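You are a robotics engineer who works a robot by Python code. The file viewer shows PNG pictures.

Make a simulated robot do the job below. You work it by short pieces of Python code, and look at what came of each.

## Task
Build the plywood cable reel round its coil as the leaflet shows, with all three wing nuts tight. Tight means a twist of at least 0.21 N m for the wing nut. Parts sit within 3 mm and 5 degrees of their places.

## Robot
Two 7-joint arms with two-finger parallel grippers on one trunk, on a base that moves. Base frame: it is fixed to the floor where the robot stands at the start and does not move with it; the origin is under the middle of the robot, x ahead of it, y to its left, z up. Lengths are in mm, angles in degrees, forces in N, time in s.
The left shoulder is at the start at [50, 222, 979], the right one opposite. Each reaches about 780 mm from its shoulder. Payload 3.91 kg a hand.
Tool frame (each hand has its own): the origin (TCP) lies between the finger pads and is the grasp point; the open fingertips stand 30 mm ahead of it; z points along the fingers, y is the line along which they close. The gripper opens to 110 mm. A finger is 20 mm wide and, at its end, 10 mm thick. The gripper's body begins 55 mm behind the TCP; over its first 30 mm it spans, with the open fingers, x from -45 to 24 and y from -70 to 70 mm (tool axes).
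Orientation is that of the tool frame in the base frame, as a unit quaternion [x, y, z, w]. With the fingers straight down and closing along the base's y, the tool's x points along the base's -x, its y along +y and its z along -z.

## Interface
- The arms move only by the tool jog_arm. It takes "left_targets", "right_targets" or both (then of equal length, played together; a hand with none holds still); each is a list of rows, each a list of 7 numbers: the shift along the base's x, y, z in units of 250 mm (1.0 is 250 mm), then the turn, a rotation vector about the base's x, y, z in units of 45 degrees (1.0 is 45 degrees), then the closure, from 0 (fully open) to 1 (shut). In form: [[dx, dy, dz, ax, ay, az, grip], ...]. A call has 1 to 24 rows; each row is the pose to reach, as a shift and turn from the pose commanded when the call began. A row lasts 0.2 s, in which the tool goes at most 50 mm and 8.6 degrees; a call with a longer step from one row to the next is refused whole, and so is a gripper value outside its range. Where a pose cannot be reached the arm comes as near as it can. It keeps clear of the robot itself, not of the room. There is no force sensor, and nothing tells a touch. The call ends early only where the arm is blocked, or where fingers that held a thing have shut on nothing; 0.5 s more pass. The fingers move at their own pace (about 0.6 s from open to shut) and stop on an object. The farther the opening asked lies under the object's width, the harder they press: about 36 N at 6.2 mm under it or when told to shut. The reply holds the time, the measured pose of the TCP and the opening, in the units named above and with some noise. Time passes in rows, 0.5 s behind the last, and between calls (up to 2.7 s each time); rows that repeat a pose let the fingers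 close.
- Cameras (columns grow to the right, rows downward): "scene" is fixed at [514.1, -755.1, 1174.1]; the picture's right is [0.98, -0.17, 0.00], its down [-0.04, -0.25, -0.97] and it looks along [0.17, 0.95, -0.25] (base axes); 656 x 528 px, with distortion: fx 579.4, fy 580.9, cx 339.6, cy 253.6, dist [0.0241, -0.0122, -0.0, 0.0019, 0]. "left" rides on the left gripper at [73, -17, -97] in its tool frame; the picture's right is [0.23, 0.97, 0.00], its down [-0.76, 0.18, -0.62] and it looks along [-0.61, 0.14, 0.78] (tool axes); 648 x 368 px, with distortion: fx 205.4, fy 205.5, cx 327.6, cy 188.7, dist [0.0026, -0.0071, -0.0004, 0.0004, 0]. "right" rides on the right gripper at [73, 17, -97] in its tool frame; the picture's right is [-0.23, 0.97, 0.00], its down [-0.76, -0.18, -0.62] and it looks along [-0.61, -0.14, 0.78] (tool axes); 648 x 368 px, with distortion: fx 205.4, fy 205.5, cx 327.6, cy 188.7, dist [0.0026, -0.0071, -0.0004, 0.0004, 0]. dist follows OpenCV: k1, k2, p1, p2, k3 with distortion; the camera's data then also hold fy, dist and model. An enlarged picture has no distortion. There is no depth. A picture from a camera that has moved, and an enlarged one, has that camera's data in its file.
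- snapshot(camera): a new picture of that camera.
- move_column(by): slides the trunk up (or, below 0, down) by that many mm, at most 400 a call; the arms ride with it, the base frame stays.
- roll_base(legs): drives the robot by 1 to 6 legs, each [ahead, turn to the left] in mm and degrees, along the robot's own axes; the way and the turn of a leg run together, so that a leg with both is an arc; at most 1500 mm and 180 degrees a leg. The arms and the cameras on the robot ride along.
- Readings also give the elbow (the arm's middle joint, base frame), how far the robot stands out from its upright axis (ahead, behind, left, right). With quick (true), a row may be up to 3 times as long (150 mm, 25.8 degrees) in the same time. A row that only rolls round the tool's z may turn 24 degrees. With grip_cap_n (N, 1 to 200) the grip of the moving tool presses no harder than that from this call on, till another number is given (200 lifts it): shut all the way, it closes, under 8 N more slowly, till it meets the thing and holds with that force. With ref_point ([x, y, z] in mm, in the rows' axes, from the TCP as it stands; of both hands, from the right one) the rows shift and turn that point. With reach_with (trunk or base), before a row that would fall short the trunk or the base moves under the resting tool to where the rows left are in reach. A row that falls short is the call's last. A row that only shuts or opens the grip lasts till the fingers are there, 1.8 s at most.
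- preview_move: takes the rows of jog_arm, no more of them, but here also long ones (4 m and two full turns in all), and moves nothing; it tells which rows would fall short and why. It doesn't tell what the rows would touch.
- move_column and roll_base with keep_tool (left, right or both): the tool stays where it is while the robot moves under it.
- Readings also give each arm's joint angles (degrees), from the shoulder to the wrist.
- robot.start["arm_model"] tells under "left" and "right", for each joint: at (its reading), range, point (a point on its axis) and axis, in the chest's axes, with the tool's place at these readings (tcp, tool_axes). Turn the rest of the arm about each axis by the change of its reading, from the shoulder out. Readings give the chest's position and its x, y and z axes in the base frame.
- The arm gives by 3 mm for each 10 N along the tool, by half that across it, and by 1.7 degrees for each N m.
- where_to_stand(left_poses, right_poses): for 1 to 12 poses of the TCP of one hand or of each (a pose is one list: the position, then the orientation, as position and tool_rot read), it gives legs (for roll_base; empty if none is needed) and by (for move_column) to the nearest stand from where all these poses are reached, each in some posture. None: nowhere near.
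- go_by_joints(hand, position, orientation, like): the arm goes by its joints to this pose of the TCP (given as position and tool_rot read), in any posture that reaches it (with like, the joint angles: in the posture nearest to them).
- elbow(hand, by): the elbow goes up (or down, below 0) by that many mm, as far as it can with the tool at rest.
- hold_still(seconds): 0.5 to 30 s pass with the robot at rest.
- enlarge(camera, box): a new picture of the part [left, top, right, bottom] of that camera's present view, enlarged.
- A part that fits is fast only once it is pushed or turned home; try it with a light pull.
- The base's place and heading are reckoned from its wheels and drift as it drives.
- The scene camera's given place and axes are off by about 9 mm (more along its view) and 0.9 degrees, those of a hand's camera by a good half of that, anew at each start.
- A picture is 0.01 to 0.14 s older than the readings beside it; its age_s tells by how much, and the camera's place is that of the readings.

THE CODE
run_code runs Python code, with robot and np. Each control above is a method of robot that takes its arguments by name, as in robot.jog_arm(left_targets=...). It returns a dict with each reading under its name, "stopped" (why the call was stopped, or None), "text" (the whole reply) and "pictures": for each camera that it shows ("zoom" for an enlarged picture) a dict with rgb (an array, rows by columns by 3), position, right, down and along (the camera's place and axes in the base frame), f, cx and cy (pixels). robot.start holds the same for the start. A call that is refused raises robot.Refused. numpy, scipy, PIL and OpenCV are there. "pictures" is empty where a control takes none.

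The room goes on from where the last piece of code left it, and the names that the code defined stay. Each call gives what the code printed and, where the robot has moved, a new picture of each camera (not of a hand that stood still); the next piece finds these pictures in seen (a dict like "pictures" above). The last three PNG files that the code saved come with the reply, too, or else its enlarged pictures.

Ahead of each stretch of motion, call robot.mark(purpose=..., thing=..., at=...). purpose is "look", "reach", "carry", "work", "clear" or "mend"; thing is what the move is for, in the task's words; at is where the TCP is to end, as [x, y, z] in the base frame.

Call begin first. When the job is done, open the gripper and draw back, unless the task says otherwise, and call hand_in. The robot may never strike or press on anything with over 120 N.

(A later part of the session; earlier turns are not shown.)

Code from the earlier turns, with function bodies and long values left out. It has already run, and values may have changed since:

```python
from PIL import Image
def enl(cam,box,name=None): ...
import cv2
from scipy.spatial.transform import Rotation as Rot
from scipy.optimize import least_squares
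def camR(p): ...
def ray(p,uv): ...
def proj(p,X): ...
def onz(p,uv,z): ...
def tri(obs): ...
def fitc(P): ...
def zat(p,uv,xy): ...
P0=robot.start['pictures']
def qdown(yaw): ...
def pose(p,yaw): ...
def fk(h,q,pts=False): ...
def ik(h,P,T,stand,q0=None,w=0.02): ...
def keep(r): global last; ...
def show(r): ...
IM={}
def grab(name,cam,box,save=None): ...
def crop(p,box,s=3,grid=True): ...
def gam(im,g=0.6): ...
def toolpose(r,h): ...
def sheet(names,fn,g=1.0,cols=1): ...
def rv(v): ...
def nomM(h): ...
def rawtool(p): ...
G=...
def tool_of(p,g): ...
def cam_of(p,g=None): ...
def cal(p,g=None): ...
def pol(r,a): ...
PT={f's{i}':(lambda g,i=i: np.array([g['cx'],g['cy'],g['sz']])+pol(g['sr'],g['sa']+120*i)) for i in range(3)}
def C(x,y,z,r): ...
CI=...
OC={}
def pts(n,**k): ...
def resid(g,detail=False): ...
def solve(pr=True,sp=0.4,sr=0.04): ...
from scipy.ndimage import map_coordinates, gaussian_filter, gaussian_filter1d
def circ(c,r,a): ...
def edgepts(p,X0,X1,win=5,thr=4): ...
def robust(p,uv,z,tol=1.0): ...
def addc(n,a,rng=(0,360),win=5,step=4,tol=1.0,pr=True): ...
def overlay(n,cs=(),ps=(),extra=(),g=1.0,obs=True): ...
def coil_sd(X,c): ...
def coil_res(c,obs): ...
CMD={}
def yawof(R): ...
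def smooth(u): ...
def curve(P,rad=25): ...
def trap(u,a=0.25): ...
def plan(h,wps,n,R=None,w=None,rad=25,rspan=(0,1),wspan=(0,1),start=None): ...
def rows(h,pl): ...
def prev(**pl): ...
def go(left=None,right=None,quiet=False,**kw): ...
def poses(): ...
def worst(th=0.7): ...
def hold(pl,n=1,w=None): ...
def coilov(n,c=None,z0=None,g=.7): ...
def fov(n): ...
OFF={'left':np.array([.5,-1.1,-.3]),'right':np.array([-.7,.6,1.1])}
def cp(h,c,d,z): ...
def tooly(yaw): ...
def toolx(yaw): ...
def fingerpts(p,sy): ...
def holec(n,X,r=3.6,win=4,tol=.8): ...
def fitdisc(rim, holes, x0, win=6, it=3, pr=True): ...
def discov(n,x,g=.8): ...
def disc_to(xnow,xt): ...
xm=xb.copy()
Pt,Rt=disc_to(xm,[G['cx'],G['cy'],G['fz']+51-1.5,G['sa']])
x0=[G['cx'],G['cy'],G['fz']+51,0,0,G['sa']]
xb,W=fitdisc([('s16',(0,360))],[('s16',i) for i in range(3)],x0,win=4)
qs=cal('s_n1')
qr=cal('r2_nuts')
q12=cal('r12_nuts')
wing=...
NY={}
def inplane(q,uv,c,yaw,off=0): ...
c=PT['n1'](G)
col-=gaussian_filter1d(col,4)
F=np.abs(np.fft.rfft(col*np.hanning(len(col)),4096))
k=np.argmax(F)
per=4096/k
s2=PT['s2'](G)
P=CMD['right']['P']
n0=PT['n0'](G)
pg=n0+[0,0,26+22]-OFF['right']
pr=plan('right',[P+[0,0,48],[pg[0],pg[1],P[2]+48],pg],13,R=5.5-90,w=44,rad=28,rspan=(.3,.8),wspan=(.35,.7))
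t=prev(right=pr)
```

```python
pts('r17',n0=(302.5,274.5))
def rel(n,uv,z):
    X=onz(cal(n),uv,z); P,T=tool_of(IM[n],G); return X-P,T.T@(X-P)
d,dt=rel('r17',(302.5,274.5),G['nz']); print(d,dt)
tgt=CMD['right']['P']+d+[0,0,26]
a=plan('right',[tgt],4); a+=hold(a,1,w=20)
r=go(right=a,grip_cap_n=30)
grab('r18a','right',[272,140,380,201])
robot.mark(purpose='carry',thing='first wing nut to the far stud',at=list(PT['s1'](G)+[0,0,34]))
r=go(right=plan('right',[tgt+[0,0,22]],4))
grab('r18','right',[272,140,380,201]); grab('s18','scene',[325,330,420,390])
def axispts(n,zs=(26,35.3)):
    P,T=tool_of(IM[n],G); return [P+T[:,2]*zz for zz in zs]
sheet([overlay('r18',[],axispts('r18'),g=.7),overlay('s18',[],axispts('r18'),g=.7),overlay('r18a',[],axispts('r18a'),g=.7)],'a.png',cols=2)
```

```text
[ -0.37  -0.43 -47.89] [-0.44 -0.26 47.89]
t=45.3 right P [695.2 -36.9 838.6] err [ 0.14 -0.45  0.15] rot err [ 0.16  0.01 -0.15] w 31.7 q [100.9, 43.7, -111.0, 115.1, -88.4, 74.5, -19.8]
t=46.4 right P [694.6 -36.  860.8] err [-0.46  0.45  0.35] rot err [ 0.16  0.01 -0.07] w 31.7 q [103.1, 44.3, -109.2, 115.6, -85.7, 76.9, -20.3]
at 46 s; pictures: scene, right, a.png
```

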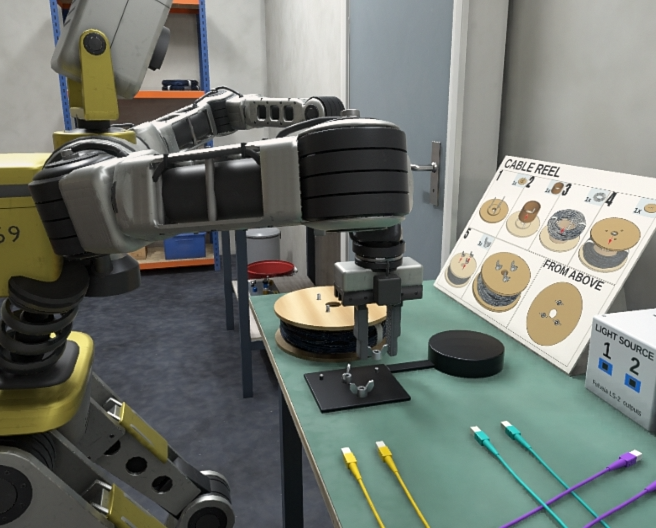

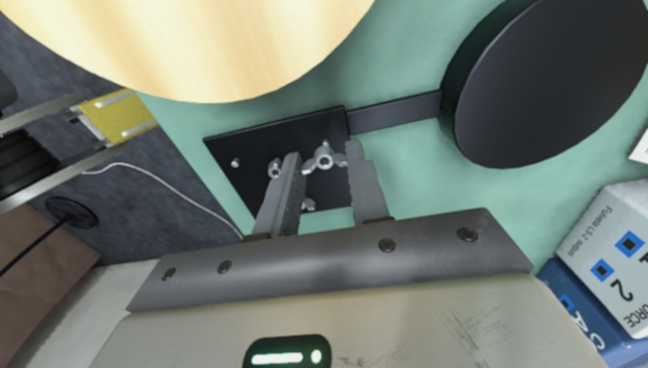

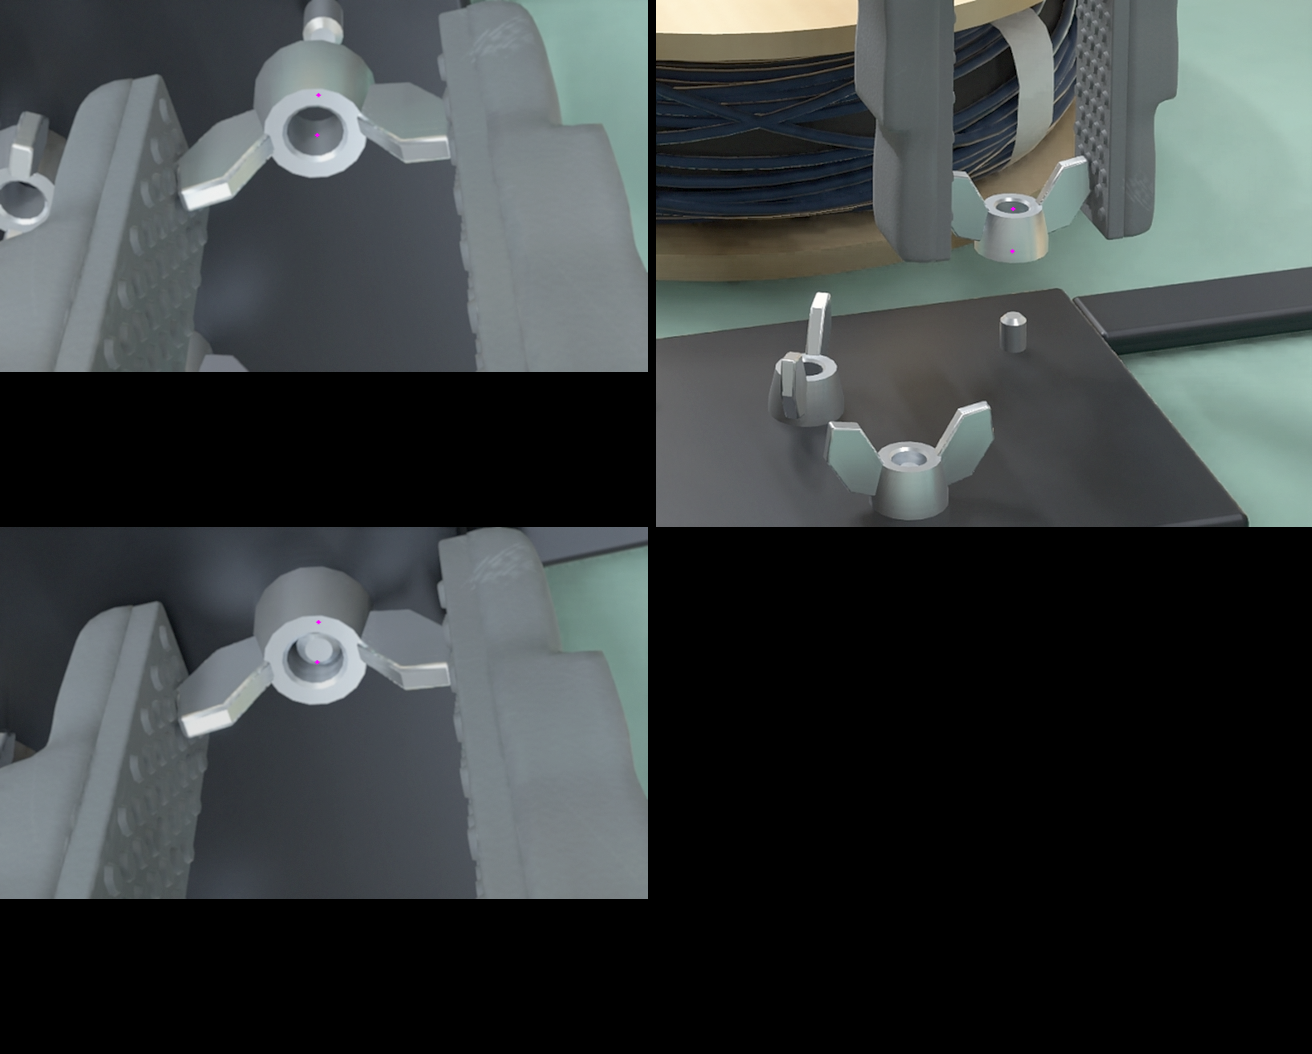

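```python
s1=PT['s1'](G); P=CMD['right']['P']; OFF['right']=np.array([.3,.7,1.0])
Pt=s1+[0,0,35.3+3]-OFF['right']
def plan_yaw(h,wps,n,dyaw,**k):
    pl=plan(h,wps,n,**k); c=k.get('start') or CMD[h]
    for i,s in enumerate(pl): s['R']=Rot.from_euler('z',dyaw*trap((i+1)/n,.07),degrees=True)*c['R']
    return pl
pr=plan_yaw('right',[[P[0],P[1],925],[Pt[0],Pt[1],925],Pt],21,165,rad=25)
pl=plan('left',[[690,365,965]],8); pl+=hold(pl,13)
t=prev(left=pl,right=pr); print(t)
if t.startswith('every row'):
    r=go(left=pl,right=pr); print(r['text'].split('\n')[11:13])
    grab('r19','right',[272,125,380,186]); grab('s19','scene',[280,262,385,330]); grab('r19w','right',[240,60,420,200])
    sheet([overlay('r19',[],axispts('r19')+['s1'],g=.7),overlay('s19',[],axispts('r19')+['s0','s1','s2'],g=.7),overlay('r19w',[],['s0','s1','s2'])],'a.png',cols=2)
```

```text
every row is in reach
t=51.1 left P [690.5 365.5 966.3] err [0.5 0.5 1.3] rot err [-0.02 -0.11 -0.07] w 60.1 q [113.8, 53.2, -104.1, 105.2, 104.9, -91.3, 19.5]
t=51.1 right P [640.2 138.3 903.9] err [ 0.36 -0.59  1.27] rot err [0.17 0.15 0.09] w 31.7 q [99.4, 12.8, -95.0, 104.9, -81.7, 84.8, -163.3]
["left joints allow a turn about the tool's z of: [190.0, -150.0]", "right joints allow a turn about the tool's z of: [360.0, -10.0]"]
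at 51 s; pictures: scene, right, left, a.png
```

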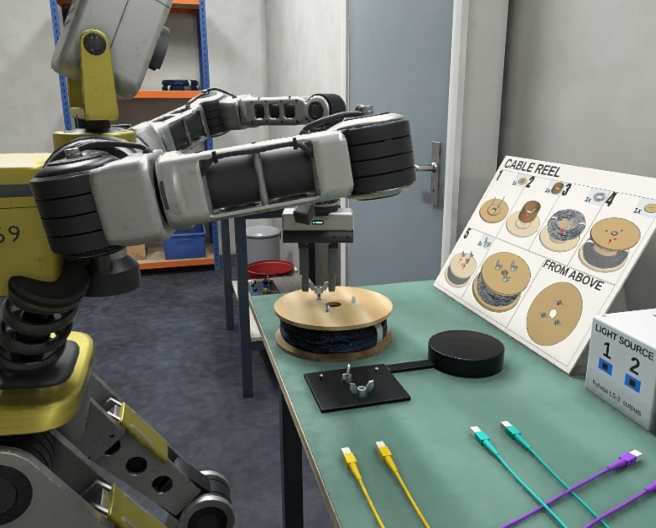

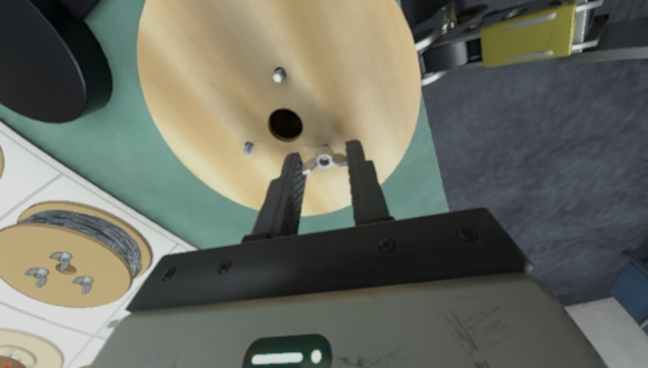

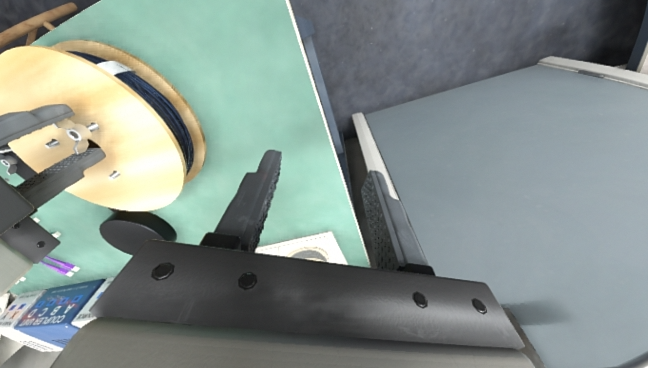

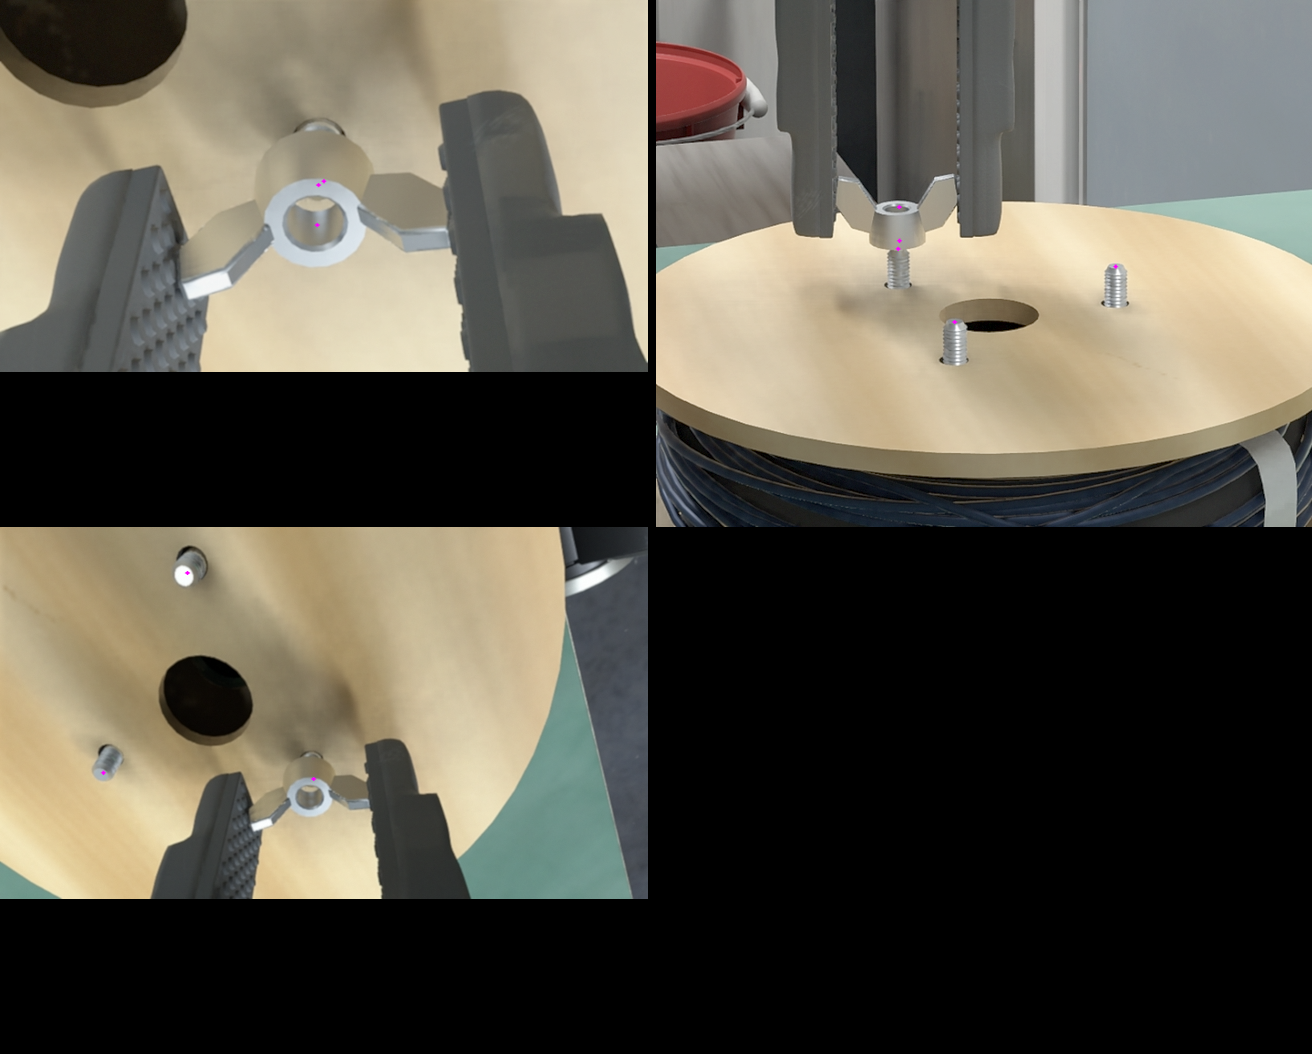

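```python
grab('l19','left',[28,112,142,185]); grab('l19w','left',[0,35,215,215]); grab('s19w','scene',[268,270,398,374])
xb,W=fitdisc([('s19w',(0,360))],[],[G['cx'],G['cy'],G['fz']+51,0,0,5],win=4)
G.update(ux=xb[0],uy=xb[1],uz=xb[2]); CI['up']=C('ux','uy','uz','fr'); CI['uhole']=C('ux','uy','uz','hr')
addc('s19w','up',(0,360),3); addc('l19w','up',(0,360),4); addc('r19w','uhole',(0,360),4)
pts('r19w',s2=(183.5,48),s0=(102.5,245.5))
solve(pr=False,sp=.7,sr=.1); poses()
sheet([overlay('l19',['uhole'],axispts('r19')+['s0','s1','s2']),overlay('l19w',['up'],['s0','s1','s2'])],'a.png',cols=2)
P,T=tool_of(IM['r19'],G); print(P+26*T[:,2],PT['s1'](G))
```

```text
disc [802.82 933.75 555.34   0.06   0.02 -66.27] [(109, 0.07)]
s19w up 90 5 [795.51 934.77] 89.45 0.29
l19w up few
r19w uhole few
cost 86.8 2012
left@13_ [-0.37 -1.26  0.21  0.01 -0.02 -0.01]
left@1_ [-0.06 -0.13 -0.69 -0.08 -0.    0.01]
left@2_ [-0.23  0.24  0.25  0.   -0.02 -0.  ]
left@4_ [ 0.3   0.31 -0.72  0.07 -0.03 -0.03]
right@10_ [ 0.41 -0.38 -0.39 -0.02  0.03  0.04]
right@13_ [-0.03  0.26  0.12  0.02  0.04  0.01]
right@18_ [-0.33 -0.72 -0.35 -0.02  0.08  0.04]
right@1_ [-0.3   0.4   0.44  0.03  0.02 -0.01]
right@20_ [ 0.07  0.29 -0.16  0.   -0.   -0.  ]
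right@23_ [-0.82 -0.16  0.62  0.   -0.02 -0.05]
right@2_ [ 0.24  0.07  0.19  0.   -0.09 -0.08]
right@7_ [ 1.52  0.83  0.41  0.04 -0.1  -0.03]
[639.59 138.28 877.88] [640.21 139.59 865.32]
at 51 s; pictures: a.png
```

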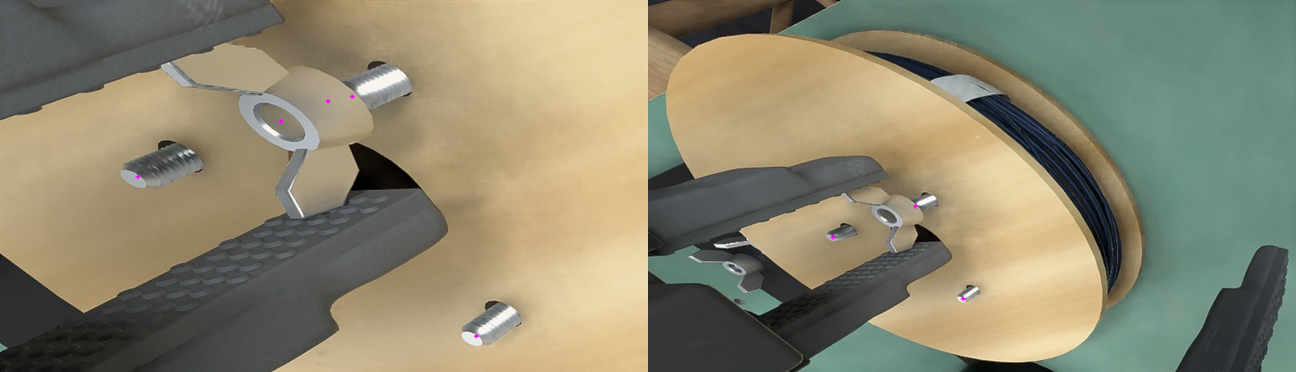

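```python
OC.pop(('s19w','up')); G.update(ux=G['cx']-.3,uy=G['cy']-.3,uz=G['fz']+51)
addc('s19w','up',(0,360),3); addc('l19w','up',(0,360),4); addc('r19w','uhole',(0,360),4)
pts('l19',s2=(133.5,179),s0=(471.5,338.5))
solve(pr=False,sp=.7,sr=.1); print({k:round(G[k],2) for k in ('cx','cy','fz','sz','ux','uy','uz')}); worst(1.2)
def ring(names,X0,r=5.9,win=4,pr=True):
    x=np.array(X0,float); a=np.arange(0,360,6.)
    for k in range(3):
        obs=[]
        for n in names:
            q=cal(n); U=[];A=[]
            for aa in a:
                u=edgepts(q,circ(x,r,np.array([aa])),circ(x,r,np.array([aa+.1])),(win if k==0 else 2) if q['cam']!='scene' else 2,thr=3)
                if len(u): U.append(u[0]);A.append(aa)
            if U: obs.append((q,np.array(U),np.array(A)))
        def f(x,parts=False):
            o=[]
            for q,U,A in obs:
                a0=proj(q,circ(x,r,A)); t=proj(q,circ(x,r,A+.1))-a0; t/=np.linalg.norm(t,axis=1)[:,None]; d=U-a0; o.append(d[:,0]*t[:,1]-d[:,1]*t[:,0])
            return o if parts else np.concatenate(o)
        x=least_squares(f,x,loss='cauchy',f_scale=.8).x
    if pr: print('ring',x,[(len(e),round(float(np.median(np.abs(e))),2)) for e in f(x,True)])
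    return x
X,e=tri([(cal('l19'),(278.5,121.5)),(cal('r19'),(315,222.5)),(cal('s19'),(241,208))]); print(X,e)
X=ring(['l19','r19','s19'],X); print('stud',PT['s1'](G),'diff',X-PT['s1'](G))
P,T=tool_of(IM['r19'],G); print('in tool',T.T@(X-P),'tool-cmd',P-CMD['right']['P'])
```

```text
s19w up 90 82 [659.5  111.18] 95.0 0.1
l19w up 90 80 [659.75 110.09] 95.14 0.19
r19w uhole 90 80 [659.83 111.4 ] 12.84 0.07
cost 92.8 2259
{'cx': np.float64(659.86), 'cy': np.float64(111.74), 'fz': np.float64(804.56), 'sz': np.float64(865.35), 'ux': np.float64(659.57), 'uy': np.float64(111.35), 'uz': np.float64(855.47)}
('r6_reel', 's0', array([-0.21,  1.28]))
('r19w', 's0', array([-1.56,  0.69]))
('rf_a', (-1, -1), array([0.32, 1.61]))
('rf_b', (1, 1), array([-1.42,  1.36]))
('rf_b', (-1, 1), array([ 0.19, -2.3 ]))
('rf_c', (-1, -1), array([ 1.59, -0.57]))
('lf_d', (1, 1), array([1.25, 0.14]))
[639.7  138.14 877.14] [0.16 0.16 0.27]
ring [639.64 138.19 877.27] [(54, 0.24), (48, 0.74), (42, 0.54)]
stud [640.23 139.52 865.35] diff [-0.58 -1.34 11.92]
in tool [-0.05 -0.3  26.64] tool-cmd [-0.4  -0.74  1.28]
at 51 s; pictures: none, as the robot has not moved
```

```python
P=CMD['right']['P']
r=go(right=plan('right',[P+[.65,1.3,-1],P+[.65,1.3,-5.5]],4,rad=.5))
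cnt=[20]
def look(i,guess_h,show=True,fn='a.png'):
    cnt[0]+=1; k=cnt[0]; s=PT[f's{i}'](G); X0=s+[0,0,guess_h]
    pl_=dict(P0['left']); q=cal('l19'); pl_.update({a:q[a] for a in ('position','right','down','along')}); u=proj(pl_,X0)[0]
    x0=int(np.clip(u[0]-54,0,540)); y0=int(u[1]-30)
    p=grab(f'l{k}','left',[x0,y0,x0+108,y0+61]); p['pose']=IM['l19']['pose']; p['TP']=IM['l19']['TP']
    grab(f's{k}','scene',[280,262,385,330]); grab(f'r{k}','right',[272,125,380,186])
    X=ring([f'l{k}',f's{k}'],X0,win=7,pr=False)
    print(f'nut top - stud top',X-s,' gap under nut',round(X[2]-9.2-G['uz'],2))
    if show: sheet([overlay(f'l{k}',[(X,5.9)],['s0','s1','s2']),overlay(f's{k}',[],[X,'s0','s1','s2']),overlay(f'r{k}',[],axispts(f'r{k}',(26.6,)))],fn,cols=2)
    return X
X=look(1,8.2)
```

```text
t=52.0 right P [640.4 140.3 899.1] err [-0.09  0.11  1.97] rot err [0.17 0.15 0.09] w 31.7 q [99.0, 12.3, -95.3, 104.5, -82.2, 84.4, -163.2]
nut top - stud top [-0.33  1.1   7.89]  gap under nut 8.57
at 52 s; pictures: scene, right, a.png
```

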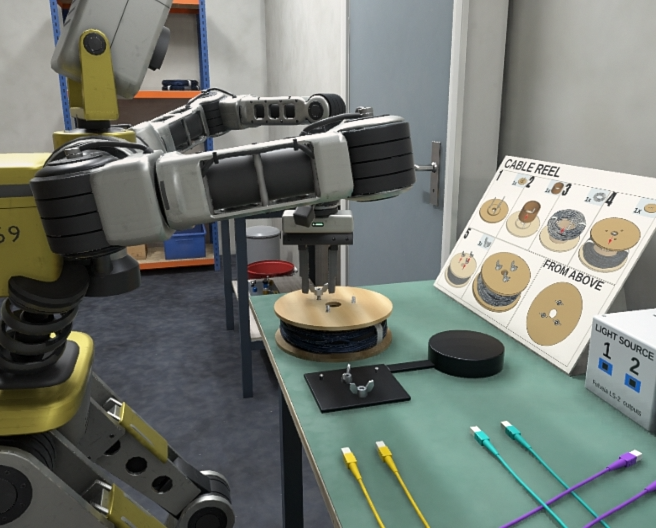

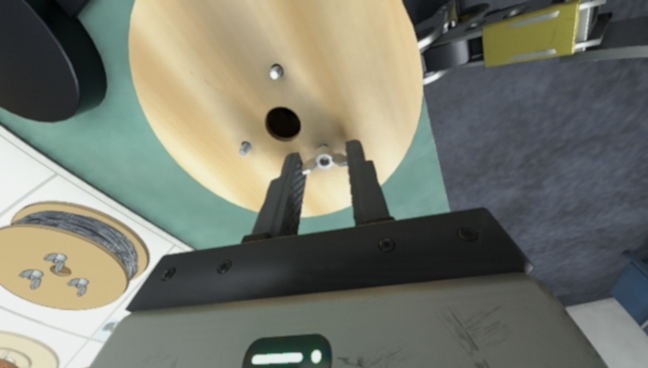

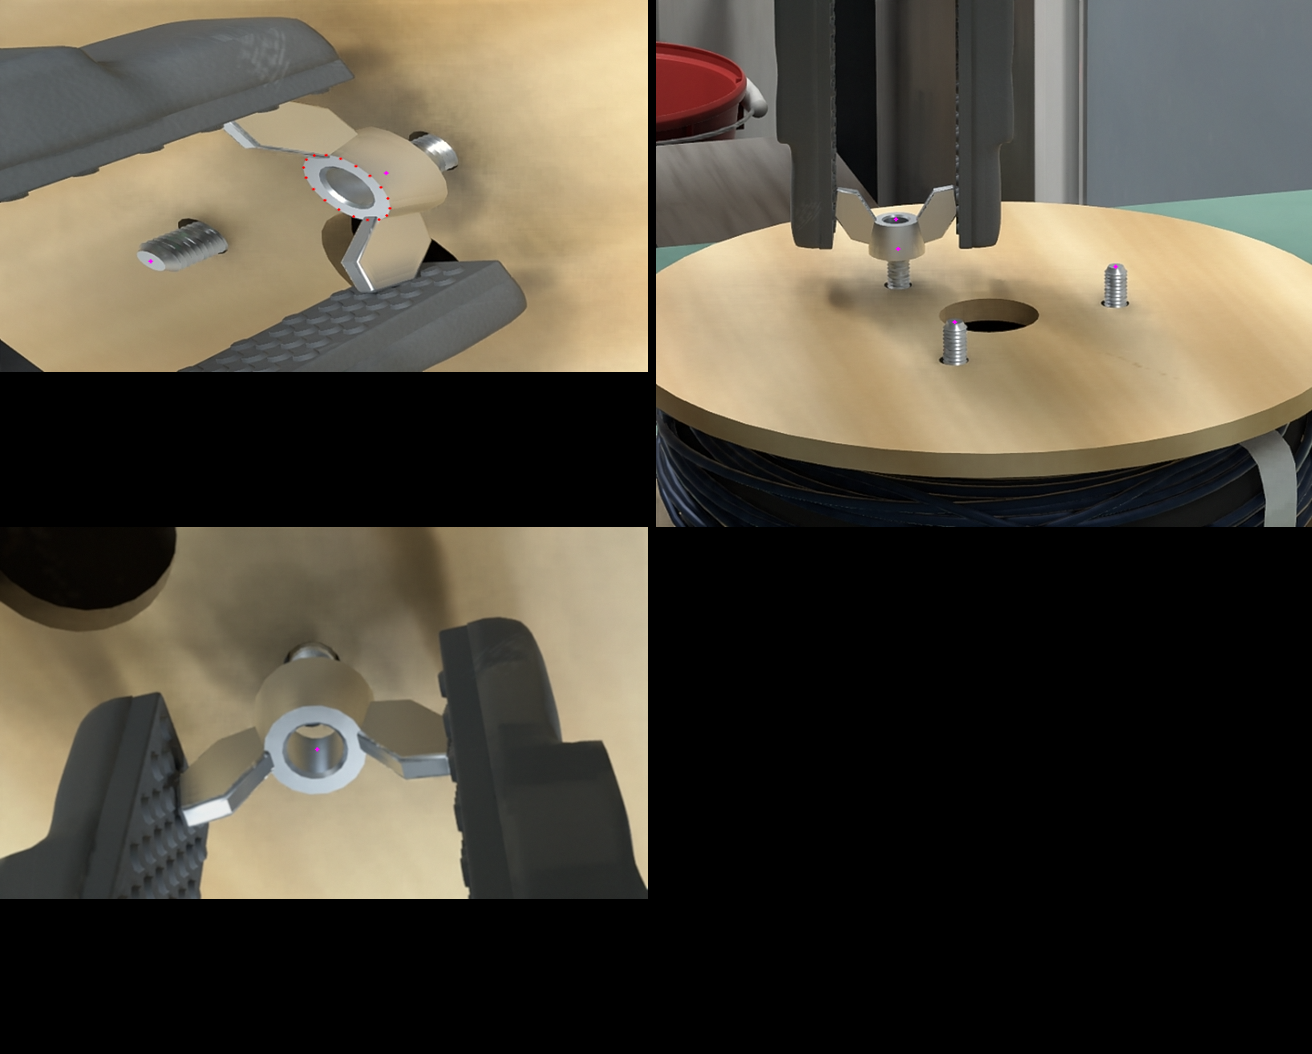

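```python
def twist(deg,dz=0,start=None,step=23.5,w=None,dxy=(0,0)):
    c=start or CMD['right']; n=int(np.ceil(abs(deg)/step))
    return [dict(P=c['P']+np.array([dxy[0],dxy[1],dz])*(i+1)/n,R=Rot.from_euler('z',-deg*(i+1)/n,degrees=True)*c['R'],w=c['w'] if w is None else w) for i in range(n)]
robot.mark(purpose='work',thing='first wing nut: screw it on',at=list(CMD['right']['P']+[0,0,-8]))
a=plan('right',[CMD['right']['P']+[.2,-.7,-1.2]],1); a+=twist(325,-.9,a[-1])
print(prev(right=a))
try:
    r=go(right=a)
    X=look(1,6.8)
except robot.Refused as e: print('refused',e)
```

```text
right hand would fall short: row 9, 10, 11, 12, 13, 14, 15 (row 9: joint 7 at its end (1 is at the shoulder); short by 0.0 mm and 164.0 degrees; another posture of the arm reaches the last pose; with reach_with the robot looks for a place from which the rows are in reach)
t=55.4 right P [639.4 140.3 897. ] err [-1.29  0.81  1.97] rot err [ 0.28  0.23 -0.08] w 31.7 q [123.2, 4.7, -120.1, 104.6, -59.7, 59.4, 152.8]
nut top - stud top [0.19 0.97 6.85]  gap under nut 7.53
at 55 s; pictures: scene, right, a.png
```

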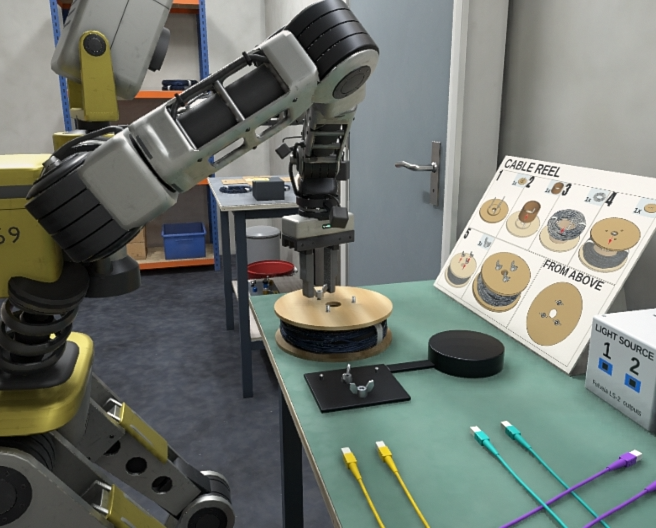

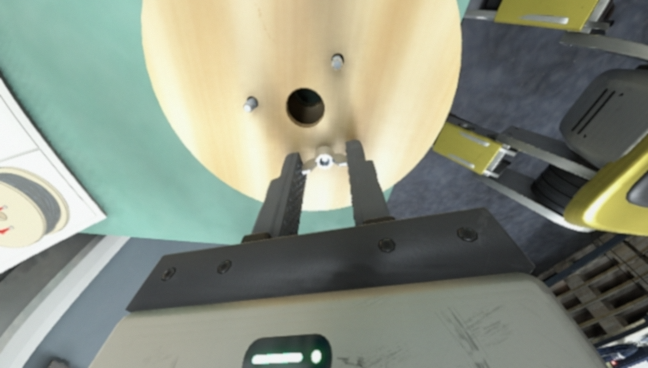

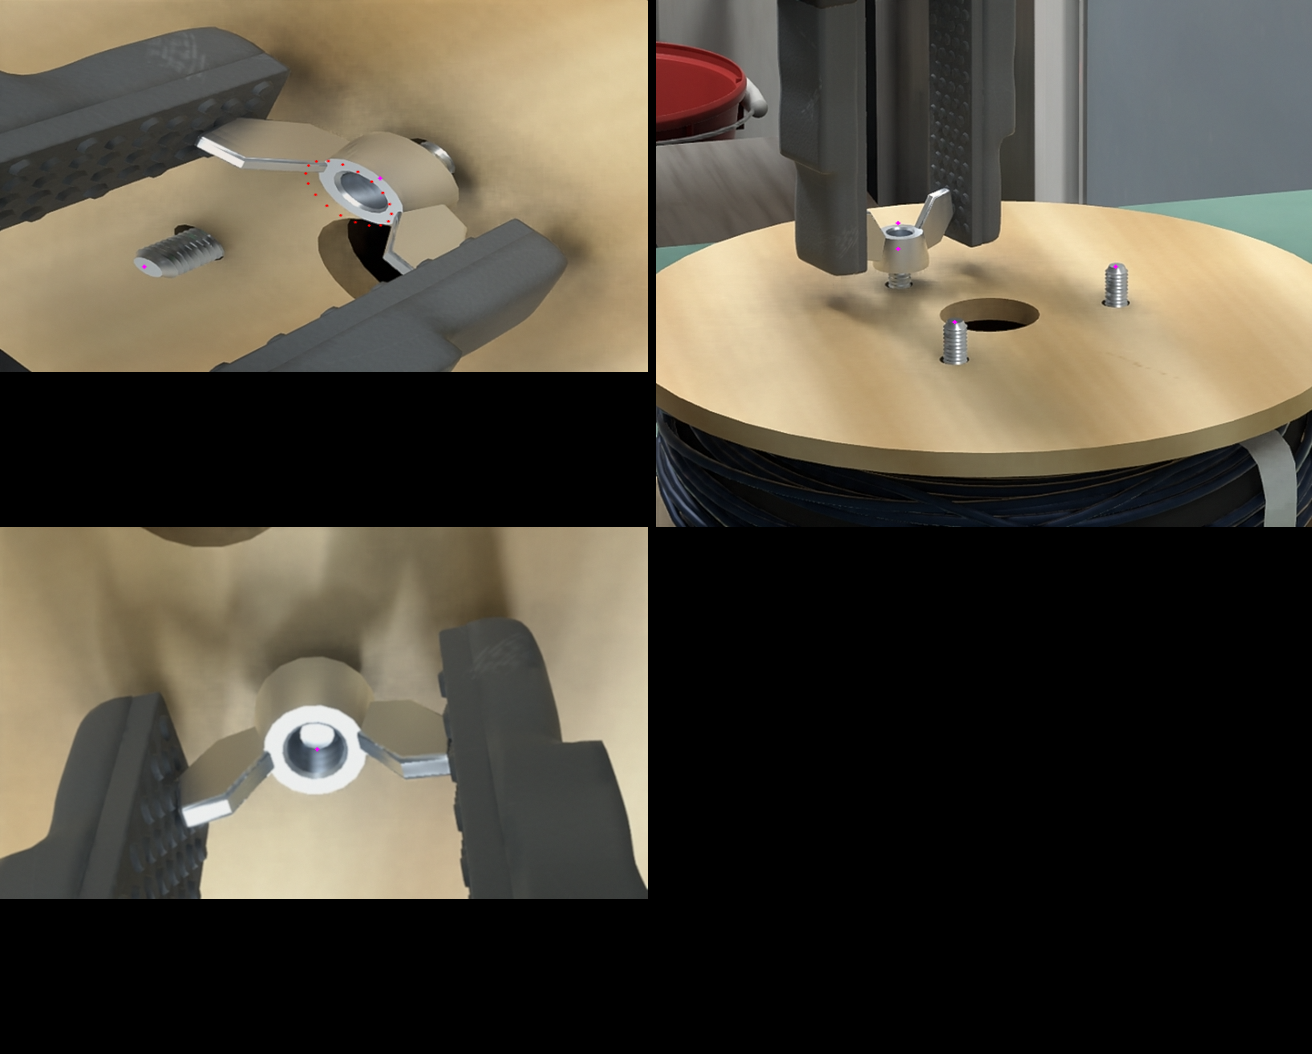

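```python
def rows(h,pl):
    c=CMD[h]; out=[]; pv=np.zeros(3)
    for s in pl:
        v=(s['R']*c['R'].inv()).as_rotvec(degrees=True); n=np.linalg.norm(v)
        if n>1e-6: v=min([v+k*360*v/n for k in (-1,0,1)],key=lambda u:np.linalg.norm(u-pv))
        pv=v; out.append([*map(float,(s['P']-c['P'])/250),*map(float,v/45),float(np.clip(1-s['w']/110,0,1))])
    return out
def ringscore(n,X,cache={}):
    if n not in cache:
        im=gaussian_filter(IM[n]['rgb'].astype(float),(1,1,0)); cache[n]=(np.gradient(im,axis=1),np.gradient(im,axis=0),cal(n))
    gx,gy,q=cache[n]; a=np.arange(0,360,10.); sc=0
    for r in (5.9,3.6):
        u=proj(q,circ(X,r,a)); t=proj(q,circ(X,r,a+.1))-u; t/=np.linalg.norm(t,axis=1)[:,None]
        ui=np.clip(np.round(u).astype(int),0,[gx.shape[1]-1,gx.shape[0]-1])
        g=gx[ui[:,1],ui[:,0]]*t[:,1:]-gy[ui[:,1],ui[:,0]]*t[:,:1]; sc+=np.sqrt(np.minimum(np.linalg.norm(g,axis=1),30)).mean()
    return sc
def findnut(names,s,hs=(-1.5,13)):
    best=max(((sum(ringscore(n,s+[dx,dy,h]) for n in names),dx,dy,h) for h in np.arange(hs[0],hs[1],.3) for dx in np.arange(-1.2,1.3,.4) for dy in np.arange(-1.6,1.7,.4)))
    return ring(names,s+best[1:],win=3,pr=False)
for k in (21,22): print(findnut([f'l{k}',f's{k}'],s1)-s1, IM[f'r{k}']['TP'][0] if 'TP' in IM[f'r{k}'] else None)
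Image.fromarray(np.hstack([crop(IM[n],[190,170,300,310],5) for n in ('s19','s21','s22')])).save('a.png')
```

```text
[-0.25  1.04  7.91] [640.58 140.73 899.31]
[0.77 0.25 4.6 ] [640.31 140.05 896.18]
at 55 s; pictures: a.png
```

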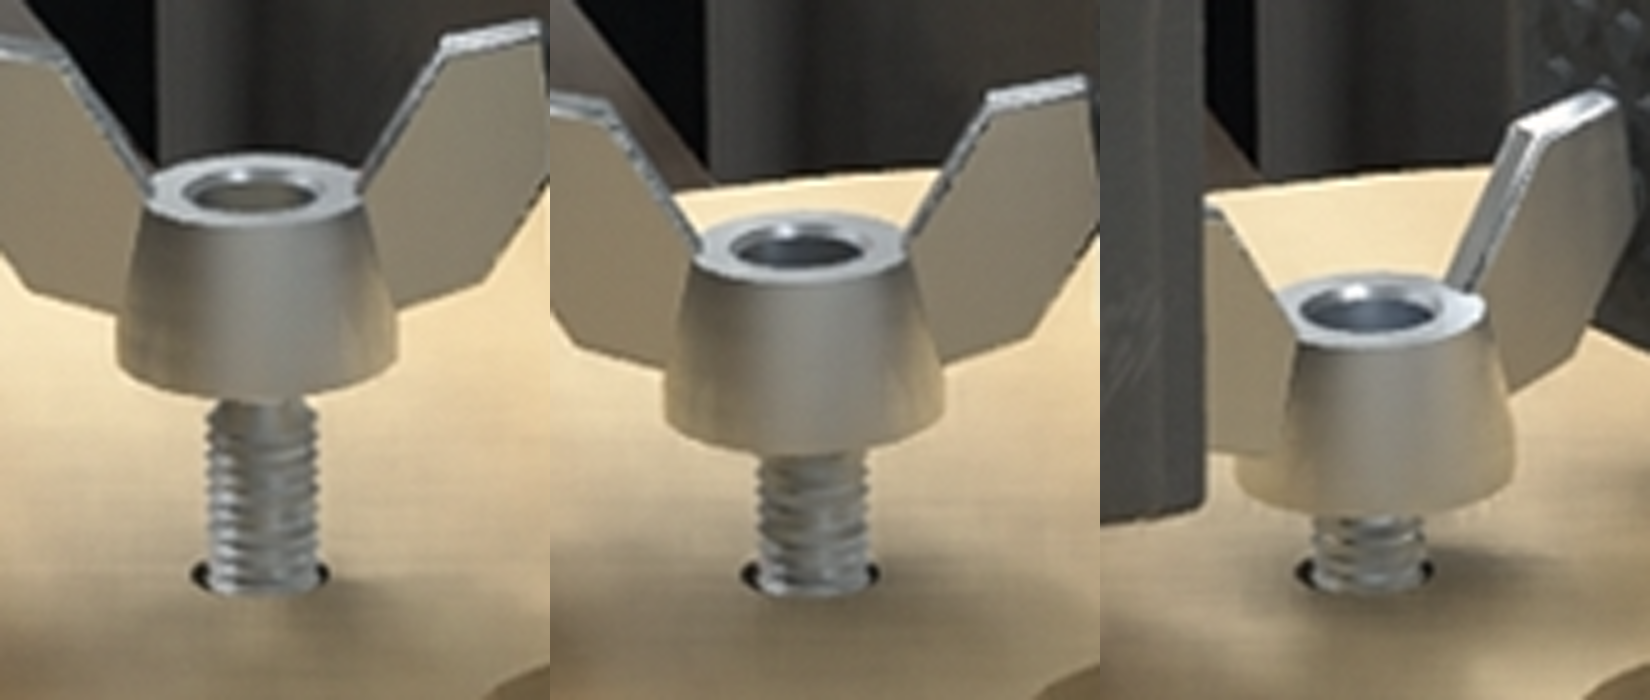

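```python
def look(i,show=True,fn='a.png',hs=(-1.5,13)):
    cnt[0]+=1; k=cnt[0]; s=PT[f's{i}'](G); X0=s+[0,0,4]
    pl_=dict(P0['left']); q=cal('l19'); pl_.update({a:q[a] for a in ('position','right','down','along')}); u=proj(pl_,X0)[0]
    x0=int(np.clip(u[0]-54,0,540)); y0=int(u[1]-30)
    p=grab(f'l{k}','left',[x0,y0,x0+108,y0+61]); p['pose']=IM['l19']['pose']; p['TP']=IM['l19']['TP']
    grab(f's{k}','scene',[280,262,385,330]); grab(f'r{k}','right',[272,125,380,186])
    X=findnut([f'l{k}',f's{k}'],s,hs)
    print(k,f'nut top - stud top',X-s,' gap under nut',round(X[2]-9.2-G['uz'],2),' cmd - nut',CMD['right']['P']-X)
    if show: sheet([overlay(f'l{k}',[(X,5.9)],['s0','s1','s2']),overlay(f'r{k}',[],axispts(f'r{k}',(26.6,))),overlay(f's{k}',[],[X,'s0','s1','s2'])[100:472]],fn,cols=2)
    return X
r=go(right=plan('right',[CMD['right']['P']+[-.3,0,-2.5]],2))
X=look(1)
```

```text
t=56.0 right P [640.  141.1 895.1] err [-0.39  1.61  2.57] rot err [0.12 0.19 0.23] w 31.7 q [123.0, 4.6, -120.2, 104.6, -59.9, 59.3, 152.8]
23 nut top - stud top [0.31 0.12 3.02]  gap under nut 3.7  cmd - nut [-0.14 -0.16 24.16]
at 56 s; pictures: scene, a.png
```

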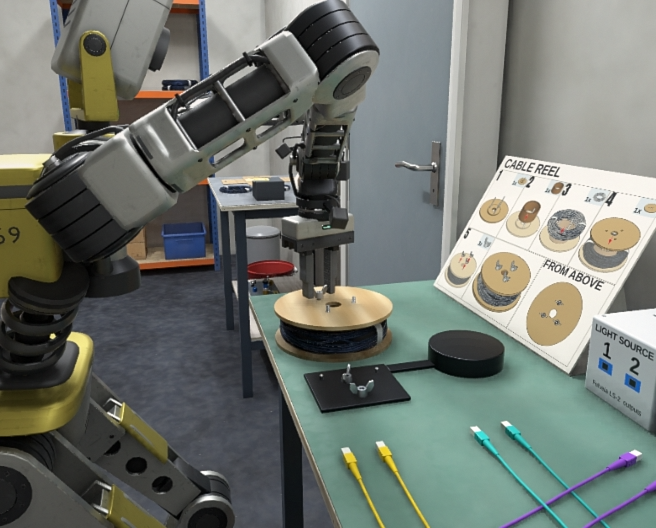

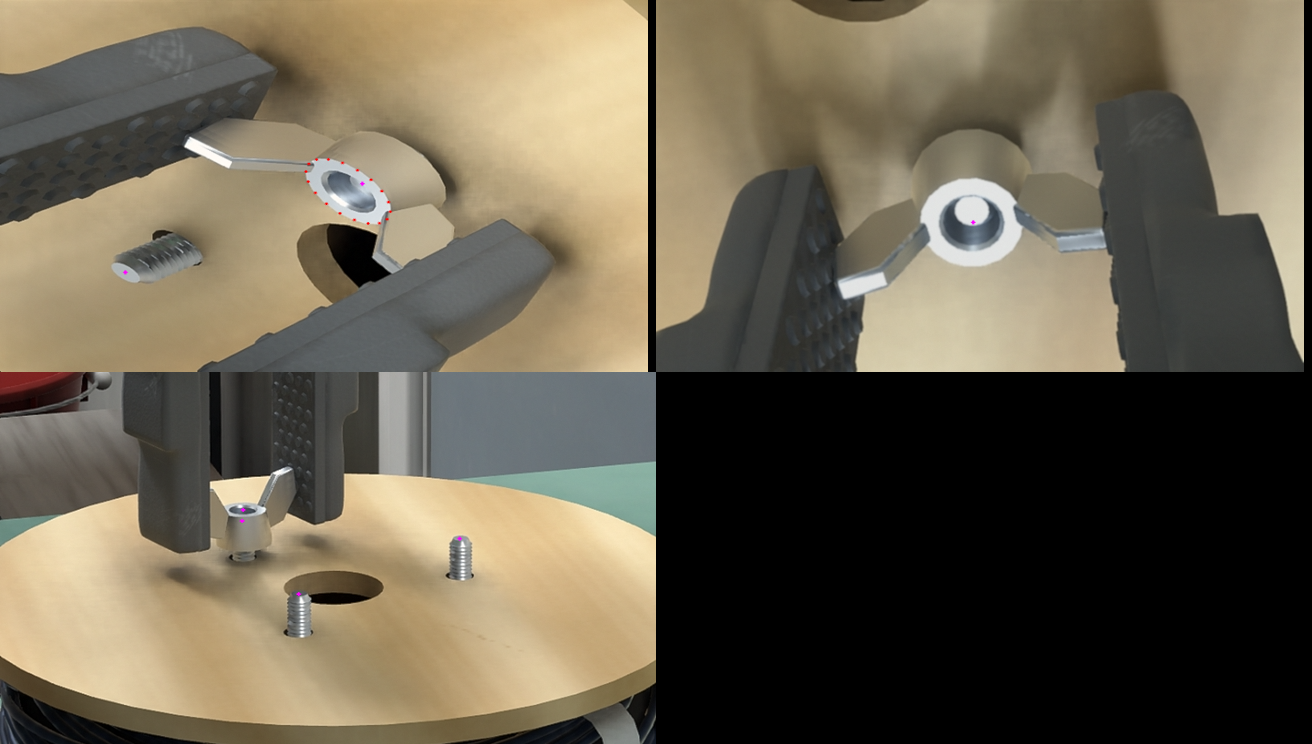

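```python
r=go(right=twist(-310,-1.5))
X=look(1)
```

```text
STOPPED time: 57.2
left_position: [690.8, 365.3, 966.2]
left_tool_rot: [0.217, 0.976, 0.0, 0.001]
left_width: 60.1
left_joint angles: [113.9, 53.1, -104.0, 105.1, 105.0, -91.5, 19.5]
left_elbow: [473.0, 553.3, 1144.7]
right_position: [641.2, 139.1, 893.8]
right_tool_rot: [0.962, 0.274, -0.001, 0.003]
right_width: 19.7
right_joint angles: [112.5, 9.1, -109.8, 104.4, -71.1, 70.4, 62.2]
right_elbow: [638.6, -128.7, 1173.1]
right joints allow a turn about the tool's z of: [150.0, -230.0]
trunk travel left (down, up): [-310.0, 172.0]
robot x, y, heading: [288.4, 84.0, 6.1]
stands out: [477.0, 293.0, 516.0, 309.0]
chest position: [290.2, 83.7, 1068.5]
chest axes: [[0.9946, 0.1037, -0.0001], [-0.1037, 0.9946, 0.0], [0.0001, 0.0, 1.0]]
stopped in row 5 (right hand): the held thing left the tool; the commanded pose is now the measured one
t=57.2 right P [641.2 139.1 893.8] err [ 0.81 -0.39  2.77] rot err [ -0.12   0.47 146.3 ] w 19.7 q [112.5, 9.1, -109.8, 104.4, -71.1, 70.4, 62.2]
24 nut top - stud top [ 0.7  -1.41  3.  ]  gap under nut 3.69  cmd - nut [-0.53  1.38 22.67]
at 57 s; pictures: scene, right, a.png
```

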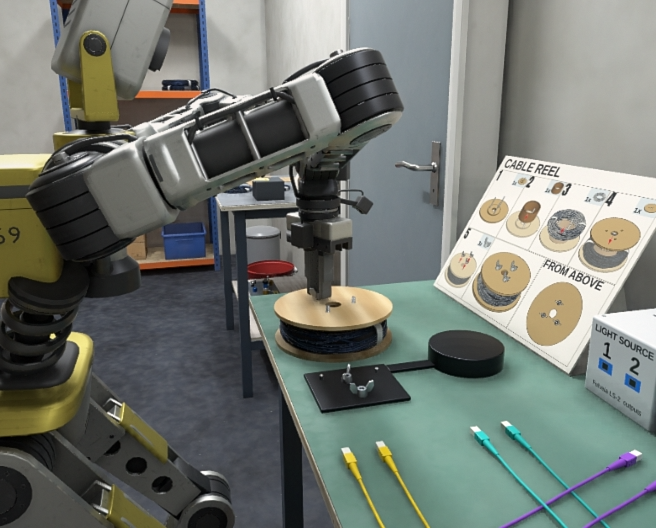

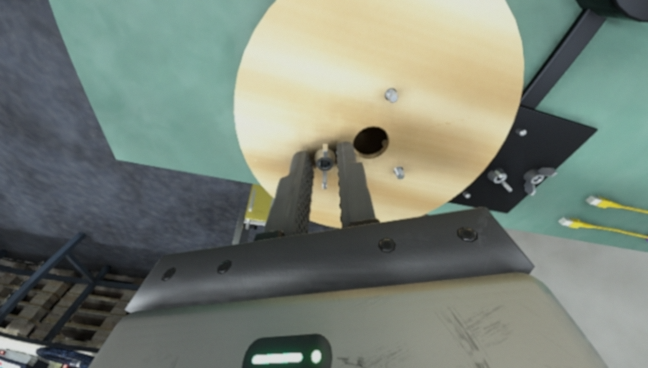

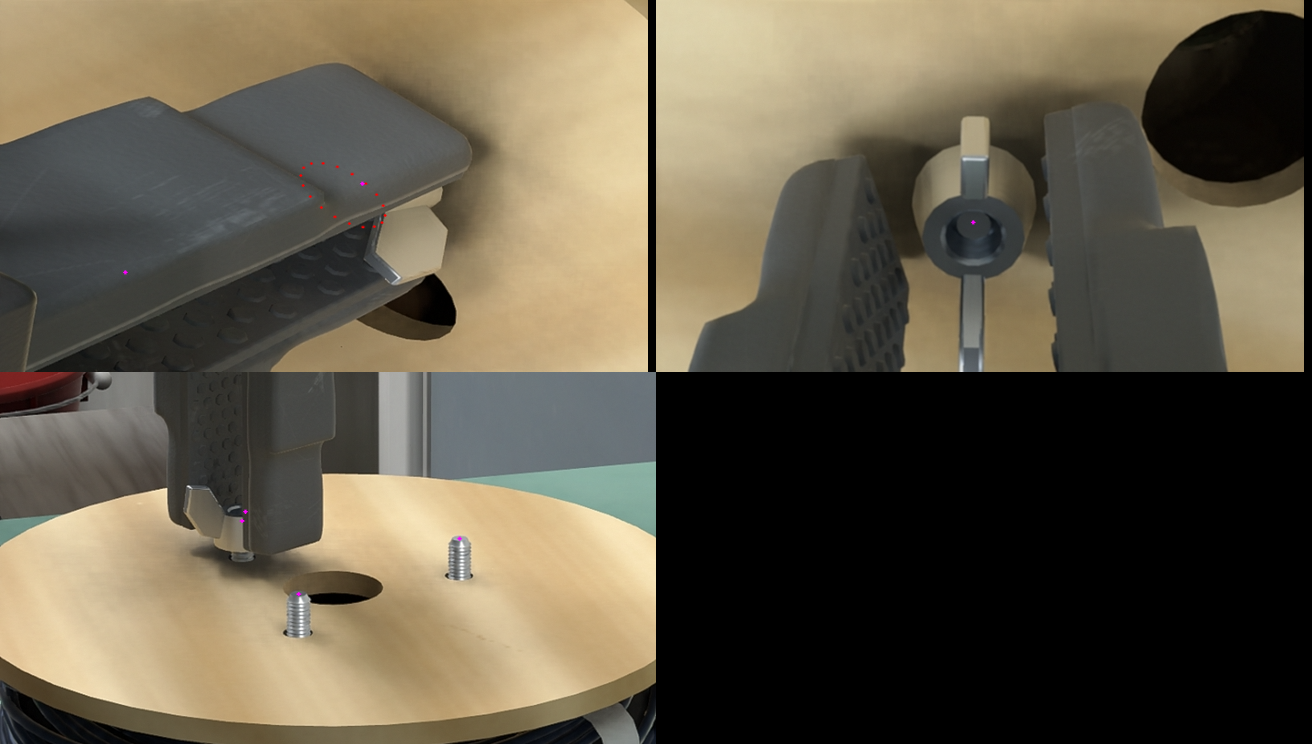

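```python
def resync(n):
    P,T=rawtool(IM[n]); CMD['right']=dict(P=P.copy(),R=Rot.from_matrix(T),w=CMD['right']['w']); print('cmd',P,'yaw',yawof(CMD['right']['R']),'z',T[:,2]*57.3)
resync('r24')
def nut_in_hand(n,zguess):
    P,T=tool_of(IM[n],G); s=np.r_[P[:2],zguess]; 
    best=max((ringscore(n,s+[dx,dy,0]),dx,dy) for dx in np.arange(-3,3.1,.3) for dy in np.arange(-3,3.1,.3))
    X=s+[best[1],best[2],0]; return X,X-P,T.T@(X-P)
print(nut_in_hand('r24',s1[2]+3.02)); print(nut_in_hand('r23',s1[2]+3.02))
def wingdir(n,a,b,z):
    A=onz(cal(n),a,z);B=onz(cal(n),b,z); d=B-A; return np.degrees(np.arctan2(d[1],d[0]))%180,np.linalg.norm(d)
print(wingdir('r24',(319,136),(314.5,362),s1[2]+11.2),wingdir('r23',(206,283),(423,241),s1[2]+11.2))
Image.fromarray(np.hstack([crop(IM[n],[180,170,320,380],4) for n in ('s22','s23','s24')])).save('a.png')
```

```text
cmd [641.08 139.06 893.58] yaw -148.25362742871246 z [ -0.01  -0.31 -57.3 ]
(array([639.88, 138.46, 868.35]), array([ -1.2 ,  -0.6 , -25.22]), array([-1.26, -0.24, 25.23]))
(array([640.84, 140.48, 868.35]), array([  0.  ,   0.3 , -26.38]), array([-0.16, -0.17, 26.38]))
(np.float64(16.850539958688728), np.float64(29.64196261451244)) (np.float64(25.281822636375665), np.float64(25.07975900879361))
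at 57 s; pictures: a.png
```

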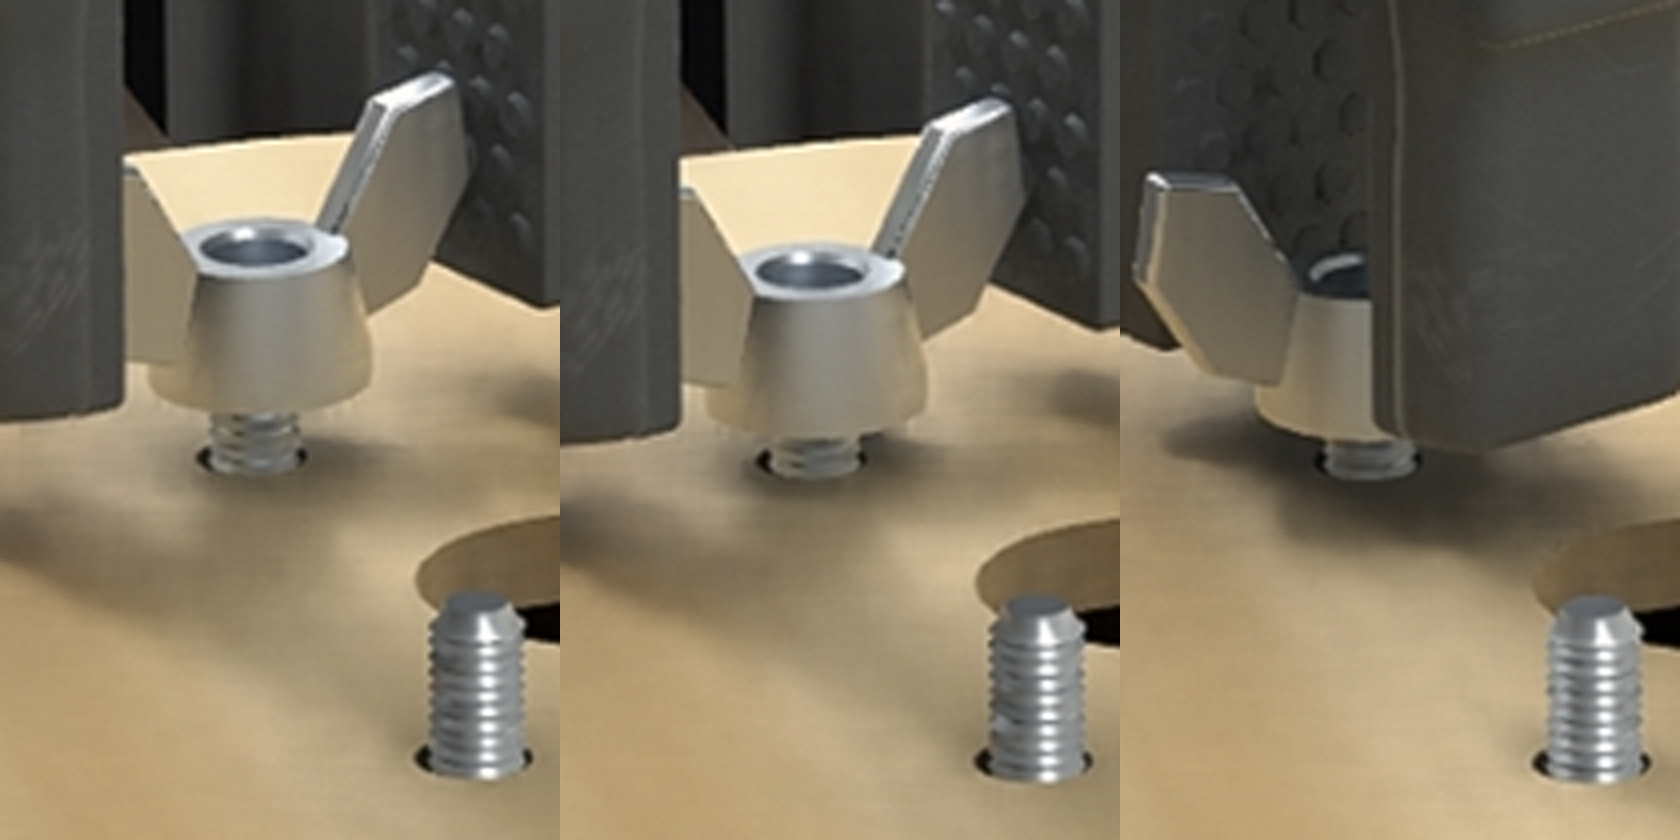

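```python
a=plan('right',[CMD['right']['P']+[-1.1,-.3,-1.0]],1,R=yawof(CMD['right']['R'])); a+=hold(a,1,w=9); a+=twist(115,-.4,a[-1])
r=go(right=a)
X=look(1)
```

```text
t=59.5 right P [640.3 140.1 892. ] err [ 0.32  1.34 -0.18] rot err [0.   0.   0.06] w 13.8 q [124.7, 3.3, -122.2, 104.8, -58.1, 57.2, 170.9]
25 nut top - stud top [-0.32  0.27  2.7 ]  gap under nut 3.38  cmd - nut [ 0.07 -1.04 24.12]
at 60 s; pictures: scene, right, a.png
```

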